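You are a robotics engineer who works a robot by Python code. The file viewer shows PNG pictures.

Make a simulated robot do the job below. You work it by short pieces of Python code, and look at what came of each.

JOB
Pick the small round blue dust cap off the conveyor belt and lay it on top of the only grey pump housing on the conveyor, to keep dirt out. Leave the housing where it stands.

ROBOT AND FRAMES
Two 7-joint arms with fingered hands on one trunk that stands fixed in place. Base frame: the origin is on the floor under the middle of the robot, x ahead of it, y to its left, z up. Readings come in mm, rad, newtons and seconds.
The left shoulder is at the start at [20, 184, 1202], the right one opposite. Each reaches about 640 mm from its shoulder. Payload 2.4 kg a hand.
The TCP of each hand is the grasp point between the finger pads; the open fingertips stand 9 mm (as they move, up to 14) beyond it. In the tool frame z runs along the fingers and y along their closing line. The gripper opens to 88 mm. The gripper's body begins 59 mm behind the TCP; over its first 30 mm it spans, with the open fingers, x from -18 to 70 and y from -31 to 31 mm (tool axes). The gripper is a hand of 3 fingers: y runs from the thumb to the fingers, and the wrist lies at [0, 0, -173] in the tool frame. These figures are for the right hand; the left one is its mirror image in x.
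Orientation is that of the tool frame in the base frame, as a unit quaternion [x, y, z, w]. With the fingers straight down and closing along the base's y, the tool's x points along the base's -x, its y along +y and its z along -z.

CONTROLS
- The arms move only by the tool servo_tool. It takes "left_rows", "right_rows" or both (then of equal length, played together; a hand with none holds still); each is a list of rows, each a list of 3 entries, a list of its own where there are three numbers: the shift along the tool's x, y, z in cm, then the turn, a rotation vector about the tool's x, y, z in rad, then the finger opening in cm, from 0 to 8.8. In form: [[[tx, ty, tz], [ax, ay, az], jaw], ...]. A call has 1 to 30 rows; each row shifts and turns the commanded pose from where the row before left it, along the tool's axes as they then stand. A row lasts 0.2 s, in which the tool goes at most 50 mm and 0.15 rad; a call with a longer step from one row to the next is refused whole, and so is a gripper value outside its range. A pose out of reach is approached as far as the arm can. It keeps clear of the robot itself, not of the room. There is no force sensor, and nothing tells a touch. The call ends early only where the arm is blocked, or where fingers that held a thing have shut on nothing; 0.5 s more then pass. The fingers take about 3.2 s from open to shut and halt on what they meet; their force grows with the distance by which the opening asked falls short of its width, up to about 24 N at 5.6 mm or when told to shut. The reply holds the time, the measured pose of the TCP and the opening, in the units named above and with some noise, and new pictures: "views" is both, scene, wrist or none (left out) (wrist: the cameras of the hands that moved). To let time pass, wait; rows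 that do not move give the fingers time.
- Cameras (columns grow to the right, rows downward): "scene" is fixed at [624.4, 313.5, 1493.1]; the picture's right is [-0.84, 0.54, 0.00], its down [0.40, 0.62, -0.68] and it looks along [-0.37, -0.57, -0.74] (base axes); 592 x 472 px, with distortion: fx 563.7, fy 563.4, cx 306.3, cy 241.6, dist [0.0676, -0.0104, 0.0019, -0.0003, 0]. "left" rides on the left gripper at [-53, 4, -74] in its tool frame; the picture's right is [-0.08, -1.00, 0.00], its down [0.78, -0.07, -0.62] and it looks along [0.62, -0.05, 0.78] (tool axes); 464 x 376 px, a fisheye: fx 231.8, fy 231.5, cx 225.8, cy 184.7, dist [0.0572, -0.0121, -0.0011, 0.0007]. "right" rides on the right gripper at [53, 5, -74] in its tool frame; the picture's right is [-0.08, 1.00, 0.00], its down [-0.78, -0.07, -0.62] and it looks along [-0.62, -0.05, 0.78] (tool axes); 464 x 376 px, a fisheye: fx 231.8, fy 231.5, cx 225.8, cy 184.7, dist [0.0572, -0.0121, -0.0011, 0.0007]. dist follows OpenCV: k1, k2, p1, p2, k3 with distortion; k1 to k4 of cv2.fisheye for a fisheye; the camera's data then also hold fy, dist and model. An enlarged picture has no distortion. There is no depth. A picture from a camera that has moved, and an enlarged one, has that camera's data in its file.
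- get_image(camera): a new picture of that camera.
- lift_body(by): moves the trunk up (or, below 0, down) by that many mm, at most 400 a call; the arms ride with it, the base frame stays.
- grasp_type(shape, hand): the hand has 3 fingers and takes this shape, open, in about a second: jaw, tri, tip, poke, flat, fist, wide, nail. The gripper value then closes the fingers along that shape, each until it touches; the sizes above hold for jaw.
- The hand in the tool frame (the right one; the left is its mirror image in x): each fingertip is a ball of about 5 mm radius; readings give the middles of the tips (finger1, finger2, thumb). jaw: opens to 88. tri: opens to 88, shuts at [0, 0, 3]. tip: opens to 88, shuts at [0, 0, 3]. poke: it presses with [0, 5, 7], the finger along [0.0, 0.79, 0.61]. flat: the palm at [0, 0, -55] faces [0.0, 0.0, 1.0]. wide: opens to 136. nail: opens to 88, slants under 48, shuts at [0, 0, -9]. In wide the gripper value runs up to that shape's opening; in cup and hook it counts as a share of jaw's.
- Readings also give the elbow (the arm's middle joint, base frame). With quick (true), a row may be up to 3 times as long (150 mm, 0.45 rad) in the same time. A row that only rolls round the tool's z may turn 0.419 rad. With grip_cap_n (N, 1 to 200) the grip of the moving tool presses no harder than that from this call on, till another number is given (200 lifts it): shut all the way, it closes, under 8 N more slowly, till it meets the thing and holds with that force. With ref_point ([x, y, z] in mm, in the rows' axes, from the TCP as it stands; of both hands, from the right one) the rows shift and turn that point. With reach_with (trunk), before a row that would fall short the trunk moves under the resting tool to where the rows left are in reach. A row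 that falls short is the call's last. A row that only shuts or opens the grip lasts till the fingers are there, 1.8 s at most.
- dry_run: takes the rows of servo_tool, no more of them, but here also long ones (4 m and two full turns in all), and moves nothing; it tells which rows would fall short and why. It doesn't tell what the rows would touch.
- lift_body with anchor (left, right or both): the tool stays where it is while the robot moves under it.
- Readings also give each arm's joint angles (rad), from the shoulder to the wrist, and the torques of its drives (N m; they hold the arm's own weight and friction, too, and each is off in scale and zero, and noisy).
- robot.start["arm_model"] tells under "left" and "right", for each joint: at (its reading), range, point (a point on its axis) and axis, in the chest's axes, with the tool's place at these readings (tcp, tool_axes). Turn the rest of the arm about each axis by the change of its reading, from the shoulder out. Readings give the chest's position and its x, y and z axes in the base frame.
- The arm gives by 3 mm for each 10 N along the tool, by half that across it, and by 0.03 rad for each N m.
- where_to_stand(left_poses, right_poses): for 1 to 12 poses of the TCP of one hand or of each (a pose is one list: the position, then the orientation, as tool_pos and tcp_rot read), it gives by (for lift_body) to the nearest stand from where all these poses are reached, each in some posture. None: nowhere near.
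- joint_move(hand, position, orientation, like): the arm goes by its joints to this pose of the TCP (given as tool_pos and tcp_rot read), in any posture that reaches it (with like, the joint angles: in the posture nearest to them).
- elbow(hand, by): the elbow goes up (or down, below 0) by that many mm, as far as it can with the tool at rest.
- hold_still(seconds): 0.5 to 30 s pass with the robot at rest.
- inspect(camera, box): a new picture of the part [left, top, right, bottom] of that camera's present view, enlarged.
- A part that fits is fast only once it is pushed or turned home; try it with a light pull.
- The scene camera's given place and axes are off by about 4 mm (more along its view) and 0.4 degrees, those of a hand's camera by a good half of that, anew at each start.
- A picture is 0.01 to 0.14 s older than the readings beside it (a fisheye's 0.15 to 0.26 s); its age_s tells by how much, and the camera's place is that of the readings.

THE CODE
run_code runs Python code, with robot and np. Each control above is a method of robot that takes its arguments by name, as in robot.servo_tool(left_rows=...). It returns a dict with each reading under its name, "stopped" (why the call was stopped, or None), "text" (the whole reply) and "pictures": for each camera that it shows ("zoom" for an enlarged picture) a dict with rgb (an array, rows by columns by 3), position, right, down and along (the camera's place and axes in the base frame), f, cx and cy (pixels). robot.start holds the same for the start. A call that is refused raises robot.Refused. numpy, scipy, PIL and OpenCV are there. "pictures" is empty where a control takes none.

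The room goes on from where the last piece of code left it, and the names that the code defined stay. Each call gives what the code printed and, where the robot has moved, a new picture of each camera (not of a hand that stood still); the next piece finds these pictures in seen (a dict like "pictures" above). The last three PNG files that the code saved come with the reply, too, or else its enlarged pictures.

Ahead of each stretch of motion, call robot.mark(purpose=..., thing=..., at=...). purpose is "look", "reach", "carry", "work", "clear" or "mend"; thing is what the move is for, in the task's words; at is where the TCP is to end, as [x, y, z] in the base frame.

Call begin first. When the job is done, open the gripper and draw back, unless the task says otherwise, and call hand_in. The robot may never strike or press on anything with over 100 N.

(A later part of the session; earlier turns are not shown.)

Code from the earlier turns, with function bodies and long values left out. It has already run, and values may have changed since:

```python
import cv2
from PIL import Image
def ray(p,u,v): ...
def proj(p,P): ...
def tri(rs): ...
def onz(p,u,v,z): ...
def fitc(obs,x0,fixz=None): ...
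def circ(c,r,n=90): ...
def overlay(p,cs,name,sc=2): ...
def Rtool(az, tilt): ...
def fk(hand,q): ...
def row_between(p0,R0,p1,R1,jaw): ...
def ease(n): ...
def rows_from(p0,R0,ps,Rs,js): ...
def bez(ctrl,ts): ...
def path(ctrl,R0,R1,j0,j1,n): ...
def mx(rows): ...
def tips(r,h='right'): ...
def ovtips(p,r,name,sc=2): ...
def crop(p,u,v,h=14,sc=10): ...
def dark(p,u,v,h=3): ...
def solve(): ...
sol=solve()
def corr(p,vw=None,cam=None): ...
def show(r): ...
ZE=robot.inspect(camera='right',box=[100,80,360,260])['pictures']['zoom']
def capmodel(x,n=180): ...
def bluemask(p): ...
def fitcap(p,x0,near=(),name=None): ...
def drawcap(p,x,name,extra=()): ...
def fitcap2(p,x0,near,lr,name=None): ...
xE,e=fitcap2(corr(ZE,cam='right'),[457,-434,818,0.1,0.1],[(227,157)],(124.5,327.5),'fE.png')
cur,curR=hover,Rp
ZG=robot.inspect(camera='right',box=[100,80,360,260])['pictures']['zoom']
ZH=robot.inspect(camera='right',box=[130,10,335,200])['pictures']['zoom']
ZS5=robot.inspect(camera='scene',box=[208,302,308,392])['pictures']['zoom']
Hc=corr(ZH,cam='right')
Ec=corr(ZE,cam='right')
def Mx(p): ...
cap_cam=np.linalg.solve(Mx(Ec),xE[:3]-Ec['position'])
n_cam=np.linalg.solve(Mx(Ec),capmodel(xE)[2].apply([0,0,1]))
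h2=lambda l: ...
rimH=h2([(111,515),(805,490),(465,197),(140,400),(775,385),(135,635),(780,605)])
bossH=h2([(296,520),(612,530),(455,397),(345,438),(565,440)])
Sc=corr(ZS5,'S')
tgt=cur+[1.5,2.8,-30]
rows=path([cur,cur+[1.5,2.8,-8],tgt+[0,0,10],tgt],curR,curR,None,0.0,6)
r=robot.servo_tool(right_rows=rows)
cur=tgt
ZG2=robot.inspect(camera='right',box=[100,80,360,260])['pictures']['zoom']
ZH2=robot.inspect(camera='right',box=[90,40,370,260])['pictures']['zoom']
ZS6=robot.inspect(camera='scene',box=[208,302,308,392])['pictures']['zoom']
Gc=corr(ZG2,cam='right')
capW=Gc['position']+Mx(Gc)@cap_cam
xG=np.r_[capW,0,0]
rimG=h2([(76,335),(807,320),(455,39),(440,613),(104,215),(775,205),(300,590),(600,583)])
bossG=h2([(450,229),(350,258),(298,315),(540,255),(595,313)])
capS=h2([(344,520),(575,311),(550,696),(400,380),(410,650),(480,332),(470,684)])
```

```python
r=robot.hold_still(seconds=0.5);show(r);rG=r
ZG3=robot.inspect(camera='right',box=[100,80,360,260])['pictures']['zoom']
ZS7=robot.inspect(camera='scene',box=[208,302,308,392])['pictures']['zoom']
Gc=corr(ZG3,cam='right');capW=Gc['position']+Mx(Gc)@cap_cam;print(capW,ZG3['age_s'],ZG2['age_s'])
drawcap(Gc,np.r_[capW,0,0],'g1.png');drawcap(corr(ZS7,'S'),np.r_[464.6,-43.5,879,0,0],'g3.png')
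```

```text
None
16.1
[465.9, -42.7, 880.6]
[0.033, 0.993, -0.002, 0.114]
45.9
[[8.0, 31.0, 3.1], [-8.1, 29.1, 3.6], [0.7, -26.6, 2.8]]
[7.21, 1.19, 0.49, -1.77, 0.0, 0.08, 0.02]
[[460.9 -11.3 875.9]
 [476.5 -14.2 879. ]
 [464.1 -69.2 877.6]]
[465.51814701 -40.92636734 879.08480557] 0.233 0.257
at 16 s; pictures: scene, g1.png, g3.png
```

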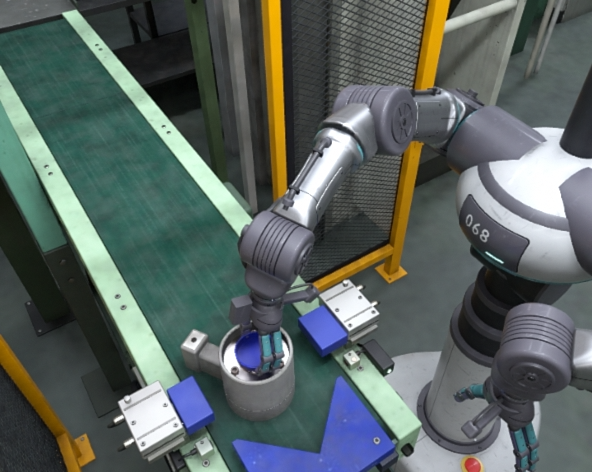

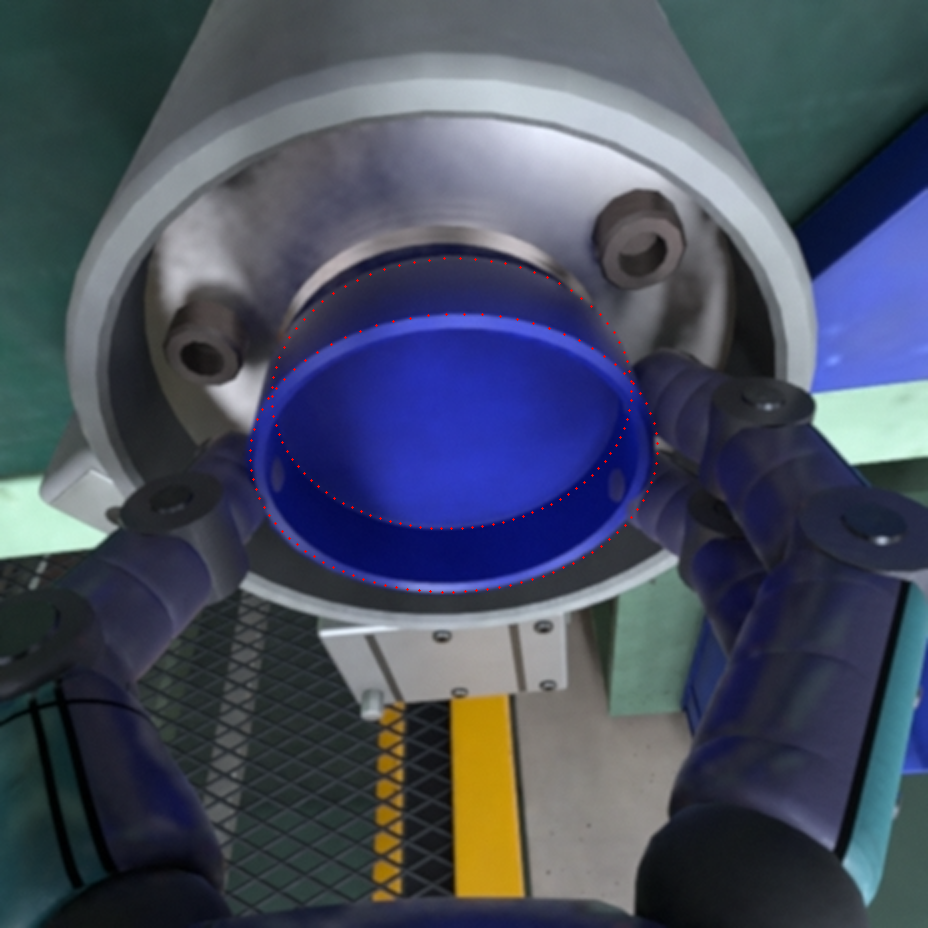

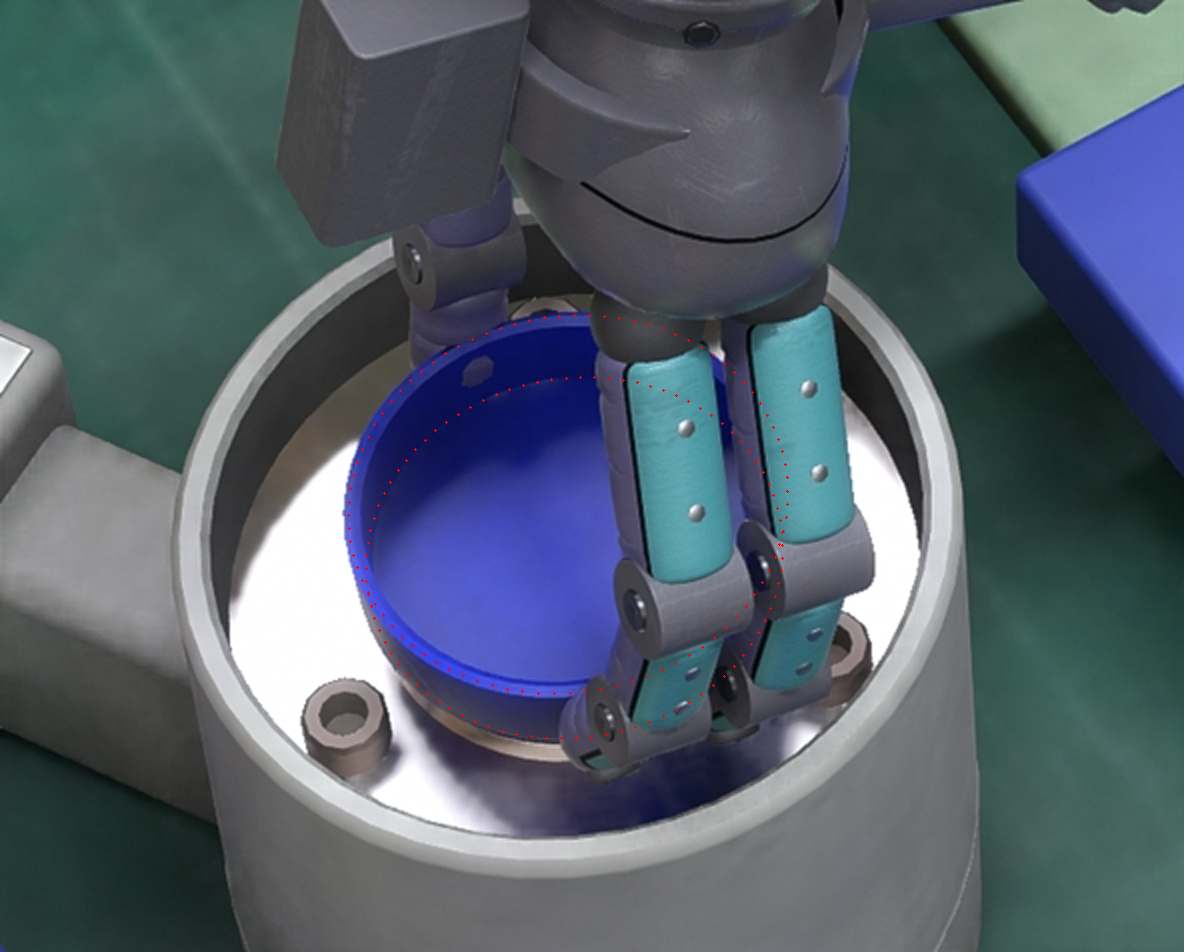

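```python
for z in (863,864,865,866):
    a,b=[onz(Gc,u,v,z) for u,v in h2([(202,357),(643,254)])];print(z,np.linalg.norm(a-b),(a-sol['pb1']+b-sol['pb3'])/2+[464.6,-43.7,0])
tgt=cur+[-0.4,-0.5,-4.2]
rows=rows_from(cur,curR,[cur+(tgt-cur)*t for t in (.45,.8,1)],[curR]*3,[0]*3)
robot.mark(purpose='carry',thing='small round blue dust cap',at=list(map(float,tgt)))
r=robot.servo_tool(right_rows=rows);cur=tgt;rH=r;show(r);print(cur)
ZG4=robot.inspect(camera='right',box=[100,80,360,260])['pictures']['zoom']
ZS8=robot.inspect(camera='scene',box=[208,302,308,392])['pictures']['zoom']
Gc=corr(ZG4,cam='right');capW=Gc['position']+Mx(Gc)@cap_cam;print(capW)
drawcap(Gc,np.r_[capW,0,0],'g1.png');drawcap(corr(ZS8,'S'),np.r_[464.6,-43.5,875.5,0,0],'g3.png')
```

```text
863 58.404290526341015 [465.88144481 -42.25293008  -2.70739354]
864 57.64749540406409 [465.2051312  -42.11177419  -1.70739354]
865 56.890700281787176 [464.52881759 -41.9706183   -0.70739354]
866 56.13390515951023 [463.85250398 -41.82946241   0.29260646]
None
16.9
[464.8, -43.7, 876.4]
[0.033, 0.993, -0.002, 0.115]
45.9
[[8.0, 31.0, 3.1], [-8.1, 29.1, 3.6], [0.7, -26.6, 2.8]]
[7.57, 1.65, 0.45, -1.57, -0.02, 0.11, 0.04]
[[459.8 -12.3 871.7]
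 [475.4 -15.2 874.9]
 [463.  -70.2 873.4]]
[466.31585031 -44.23713735 875.23379966]
[466.18639434 -40.71184193 877.08688817]
at 17 s; pictures: scene, right, g1.png, g3.png
```

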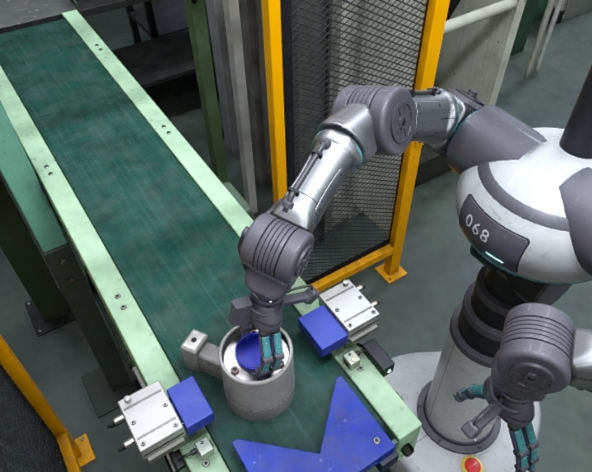

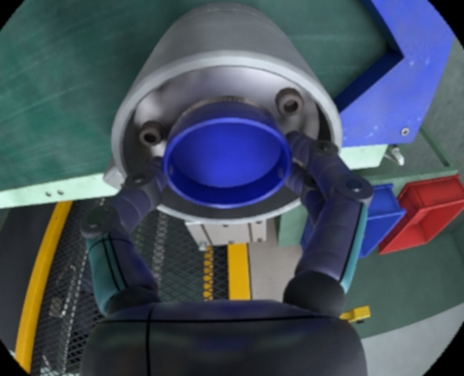

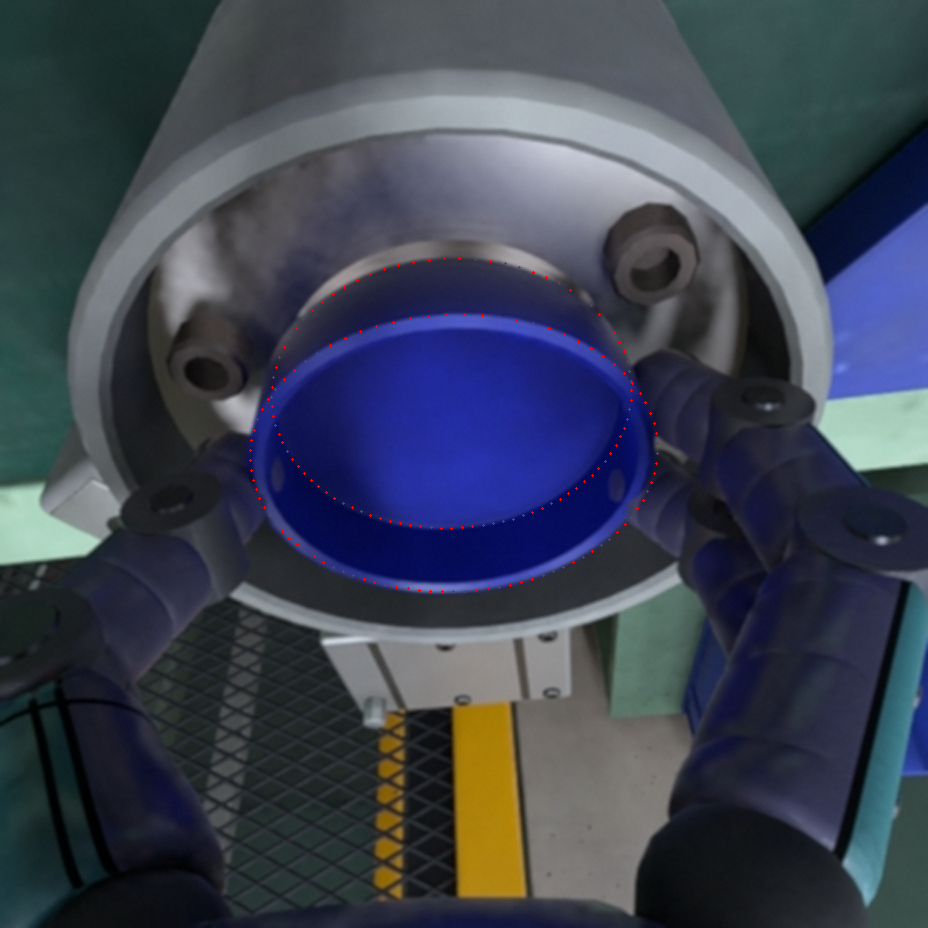

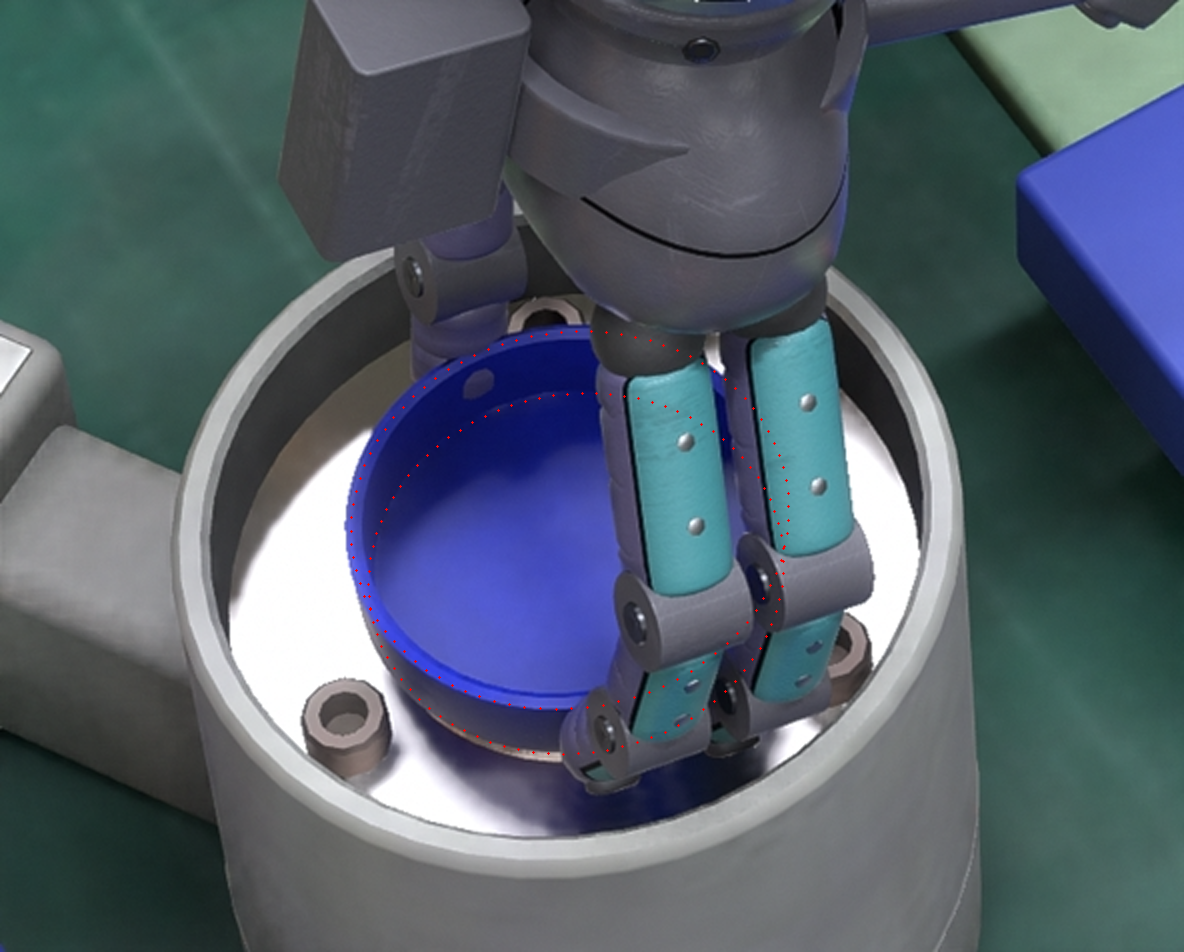

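```python
p1=cur+[0,0,-0.8];p2=p1+[0.1,1.0,0];p3=p1+[0.2,2.2,0]
rows=rows_from(cur,curR,[p1,p2,p3,p3],[curR]*4,[0,5.4,5.4,5.4])
robot.mark(purpose='clear',thing='small round blue dust cap',at=list(map(float,p3)))
r=robot.servo_tool(right_rows=rows);cur=p3;rI=r;show(r);print(cur)
ZG5=robot.inspect(camera='right',box=[100,80,360,260])['pictures']['zoom']
ZS9=robot.inspect(camera='scene',box=[208,302,308,392])['pictures']['zoom']
drawcap(corr(ZS9,'S'),np.r_[464.6,-43.5,875.5,0,0],'g3.png');Image.fromarray(cv2.resize(ZG5['rgb'],None,fx=2,fy=2,interpolation=cv2.INTER_CUBIC)).save('g1.png')
```

```text
None
18.2
[466.5, -43.0, 876.7]
[0.033, 0.993, -0.001, 0.114]
53.5
[[8.5, 31.7, 3.9], [-8.2, 33.3, 4.4], [0.3, -31.1, 2.8]]
[7.09, 0.96, 0.97, -1.34, 0.23, 0.28, 0.02]
[[461.2 -10.9 871.2]
 [477.7 -10.3 874.5]
 [464.8 -74.  873.7]]
[466.51585031 -42.03713735 874.43379966]
at 18 s; pictures: scene, right, g3.png, g1.png
```

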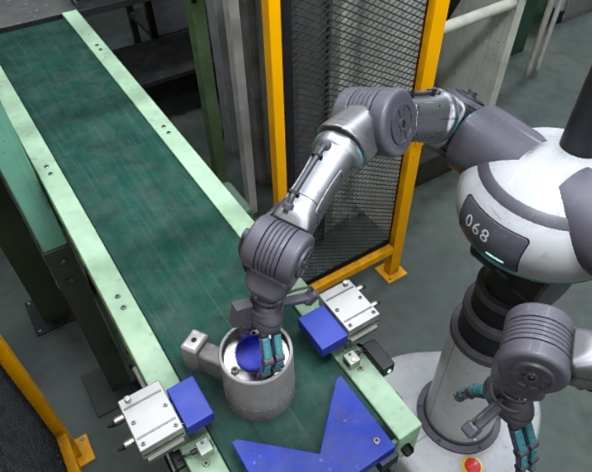

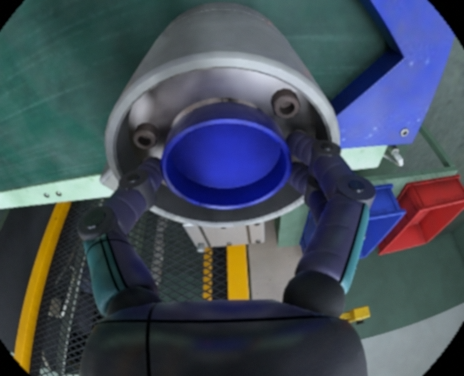

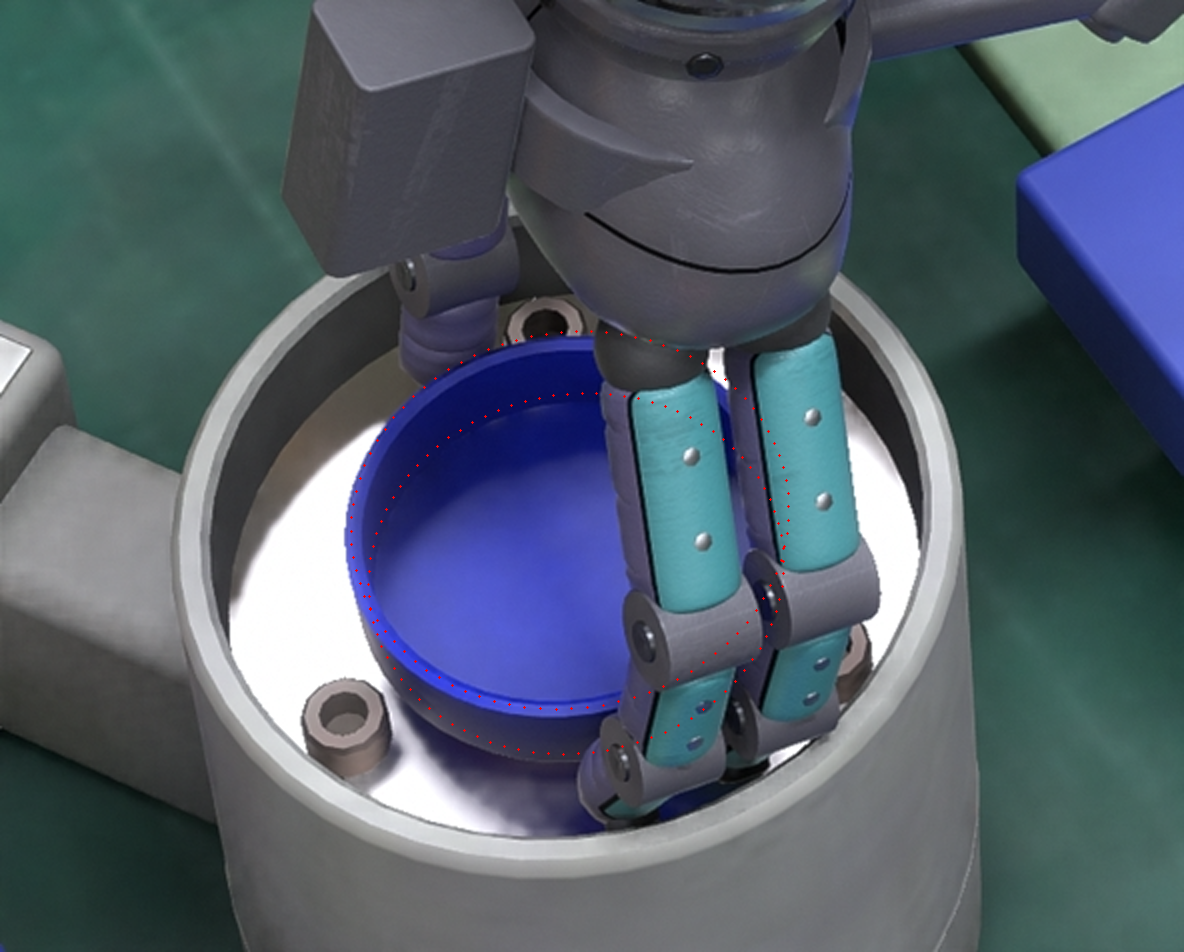

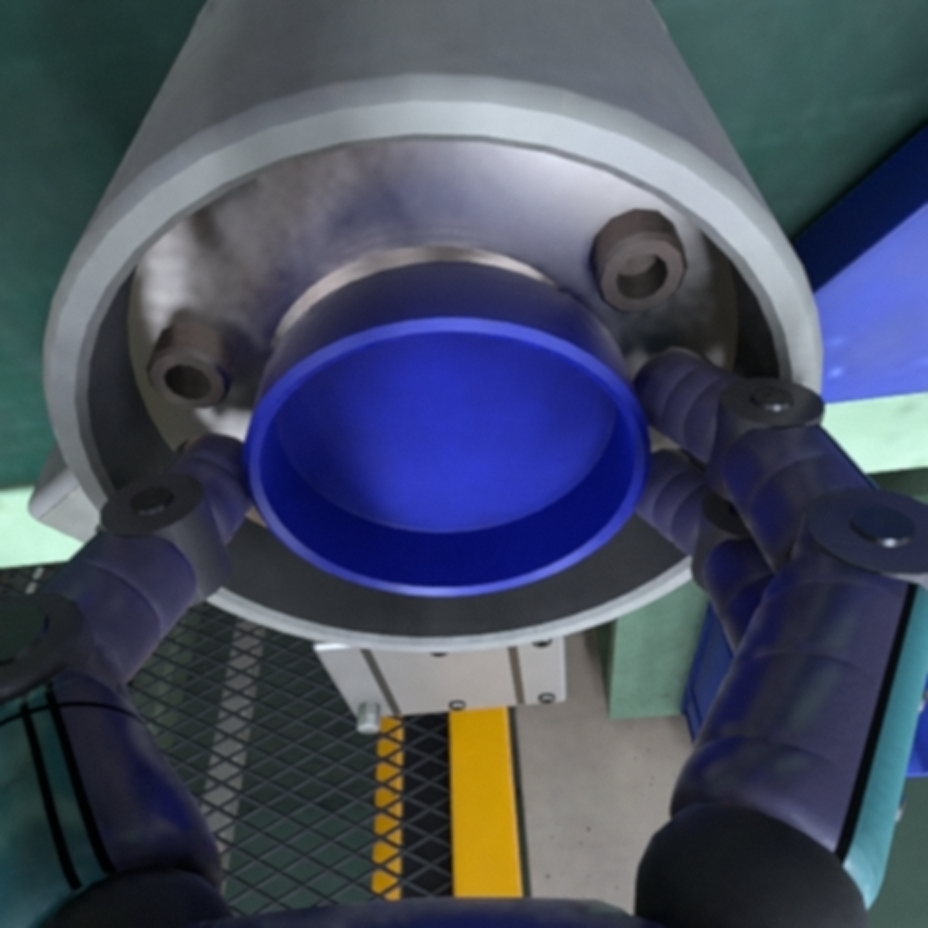

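```python
ps=[cur+[0,-1.2,2],cur+[0,-1.6,6],cur+[0,-1.6,12],cur+[0,-1.6,21]]
end=np.array([405,-105,975.])
ts=np.array([.11,.25,.42,.60,.76,.89,.965,1.0])
ps+=list(bez([ps[-1],ps[-1]+[0,0,55],end],ts))
js=[5.4,5.4,5.4,5.9,6.5,7.1,7.7,8.3,8.8,8.8,8.8,8.8]
rows=rows_from(cur,curR,ps,[curR]*len(ps),js)
d=robot.dry_run(right_rows=rows);print(d['text'],mx(rows))
assert d['text'].startswith('every row')
robot.mark(purpose='clear',thing='small round blue dust cap',at=list(map(float,end)))
r=robot.servo_tool(right_rows=rows);cur=end;show(r)
ZS10=robot.inspect(camera='scene',box=[208,302,308,392])['pictures']['zoom']
P=robot.get_image(camera='right')['pictures']['right'];u,v=proj(P,[465,-43,870])[0]
ZR=robot.inspect(camera='right',box=[int(u-80),max(0,int(v-80)),int(u+80),int(v+80)])['pictures']['zoom']
drawcap(corr(ZS10,'S'),np.r_[464.6,-43.5,875.5,0,0],'g3.png',[([464.81,-43.02,875.55],46.96)]+[(sol['p'+b],4.8) for b in('b1','b2','b3')]);Image.fromarray(cv2.resize(ZR['rgb'],None,fx=2,fy=2,interpolation=cv2.INTER_CUBIC)).save('g1.png')
```

```text
every row is in reach
right fingertips at the last pose, as now bent (base frame): [[399.0, -73.0, 970.0], [414.0, -73.0, 974.0], [402.0, -136.0, 973.0]] (np.float64(2.282886501564098), np.float64(0.0))
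None
21.1
[403.5, -105.1, 975.8]
[0.033, 0.993, -0.002, 0.115]
88.2
[[8.2, 48.6, 3.1], [-8.7, 50.0, 4.2], [0.2, -49.8, 3.9]]
[5.01, 0.07, 0.86, -1.93, 0.05, 0.02, -0.01]
[[ 399.4  -56.1  971.1]
 [ 416.2  -55.8  973.9]
 [ 400.9 -154.8  971.8]]
at 21 s; pictures: scene, right, g3.png, g1.png
```

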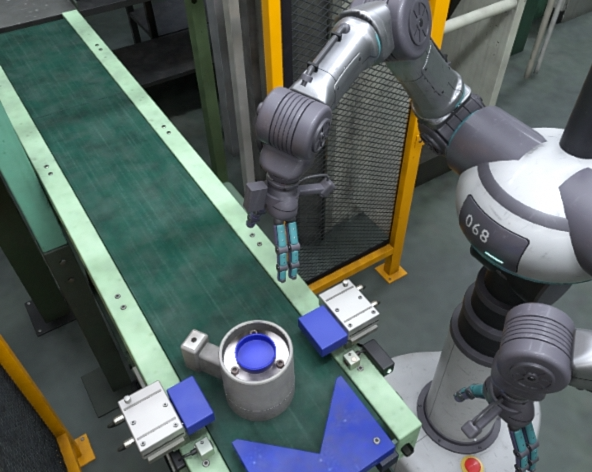

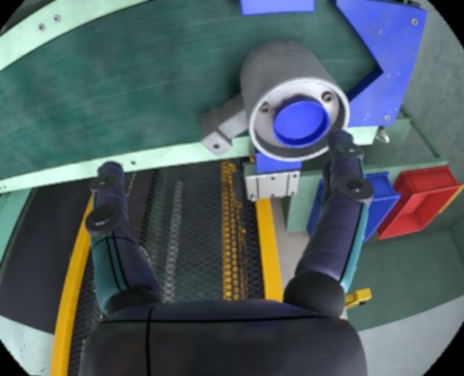

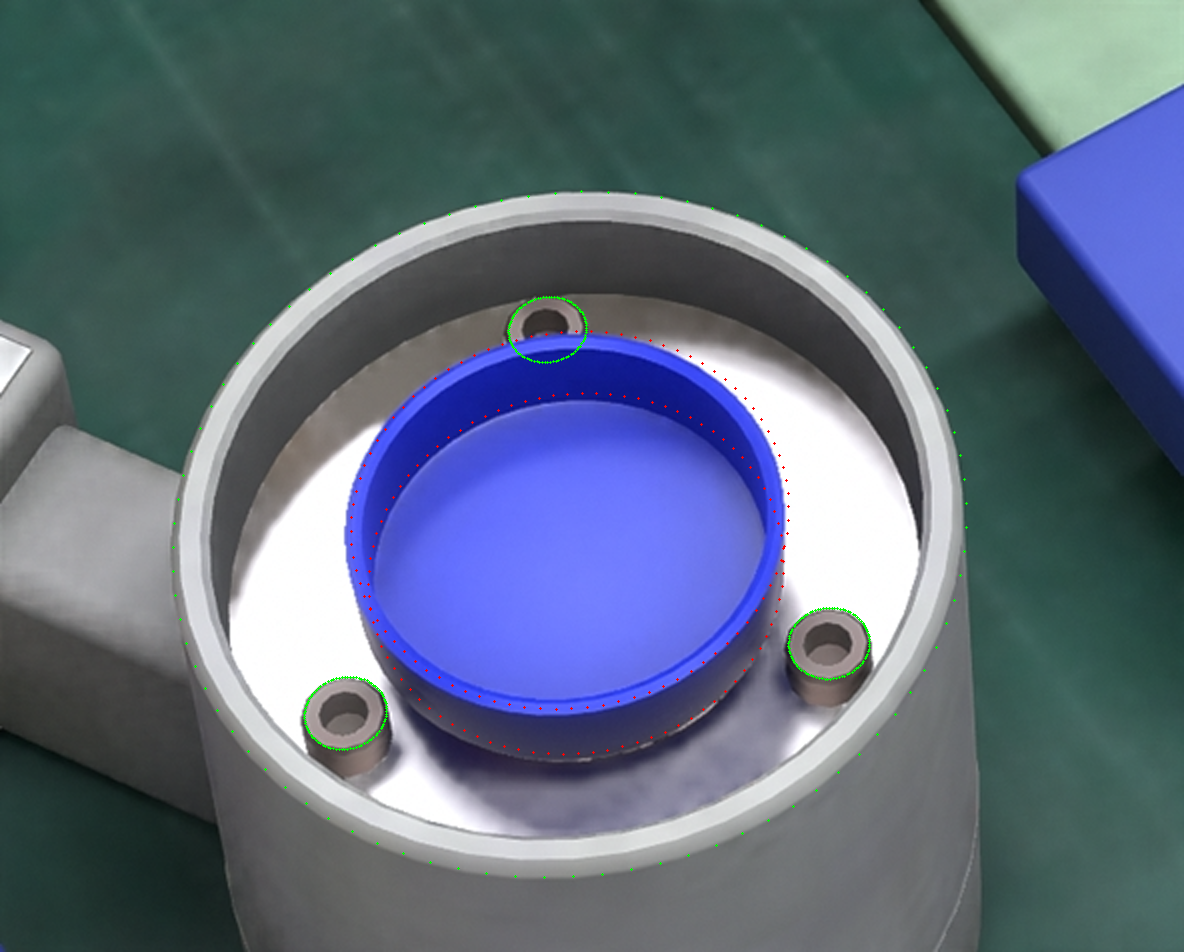

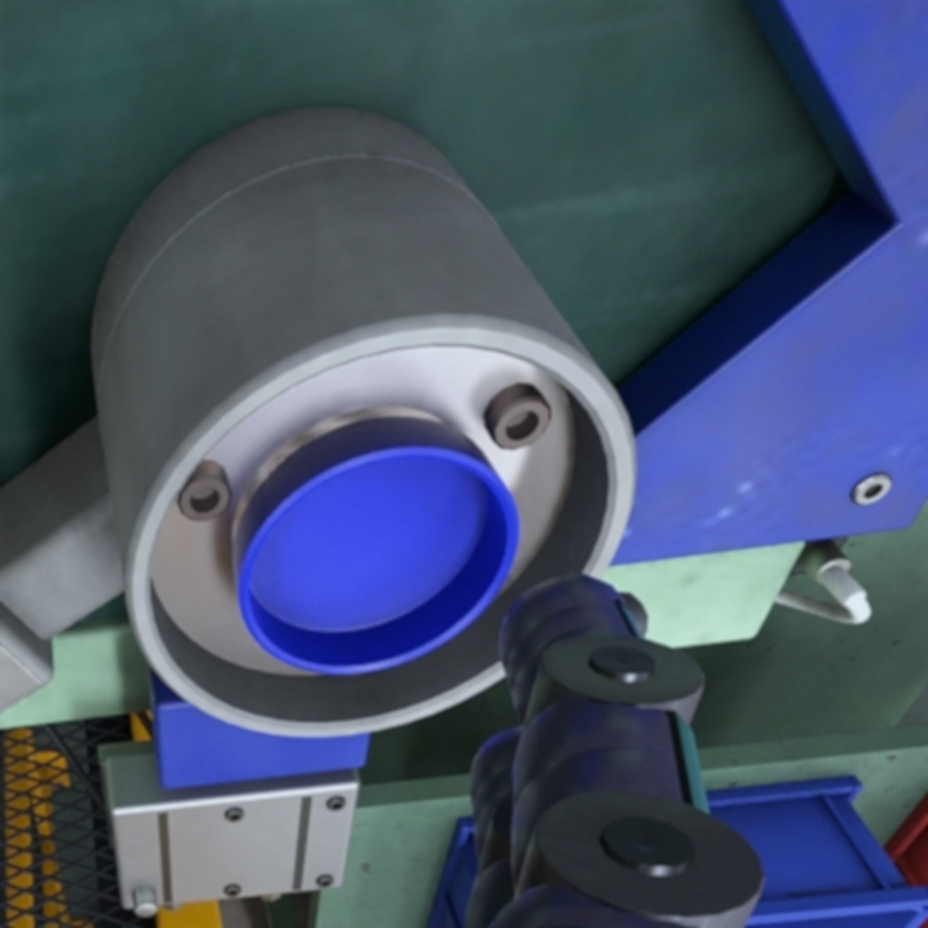

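Request:
hand_in()

```text
Handed in.
```

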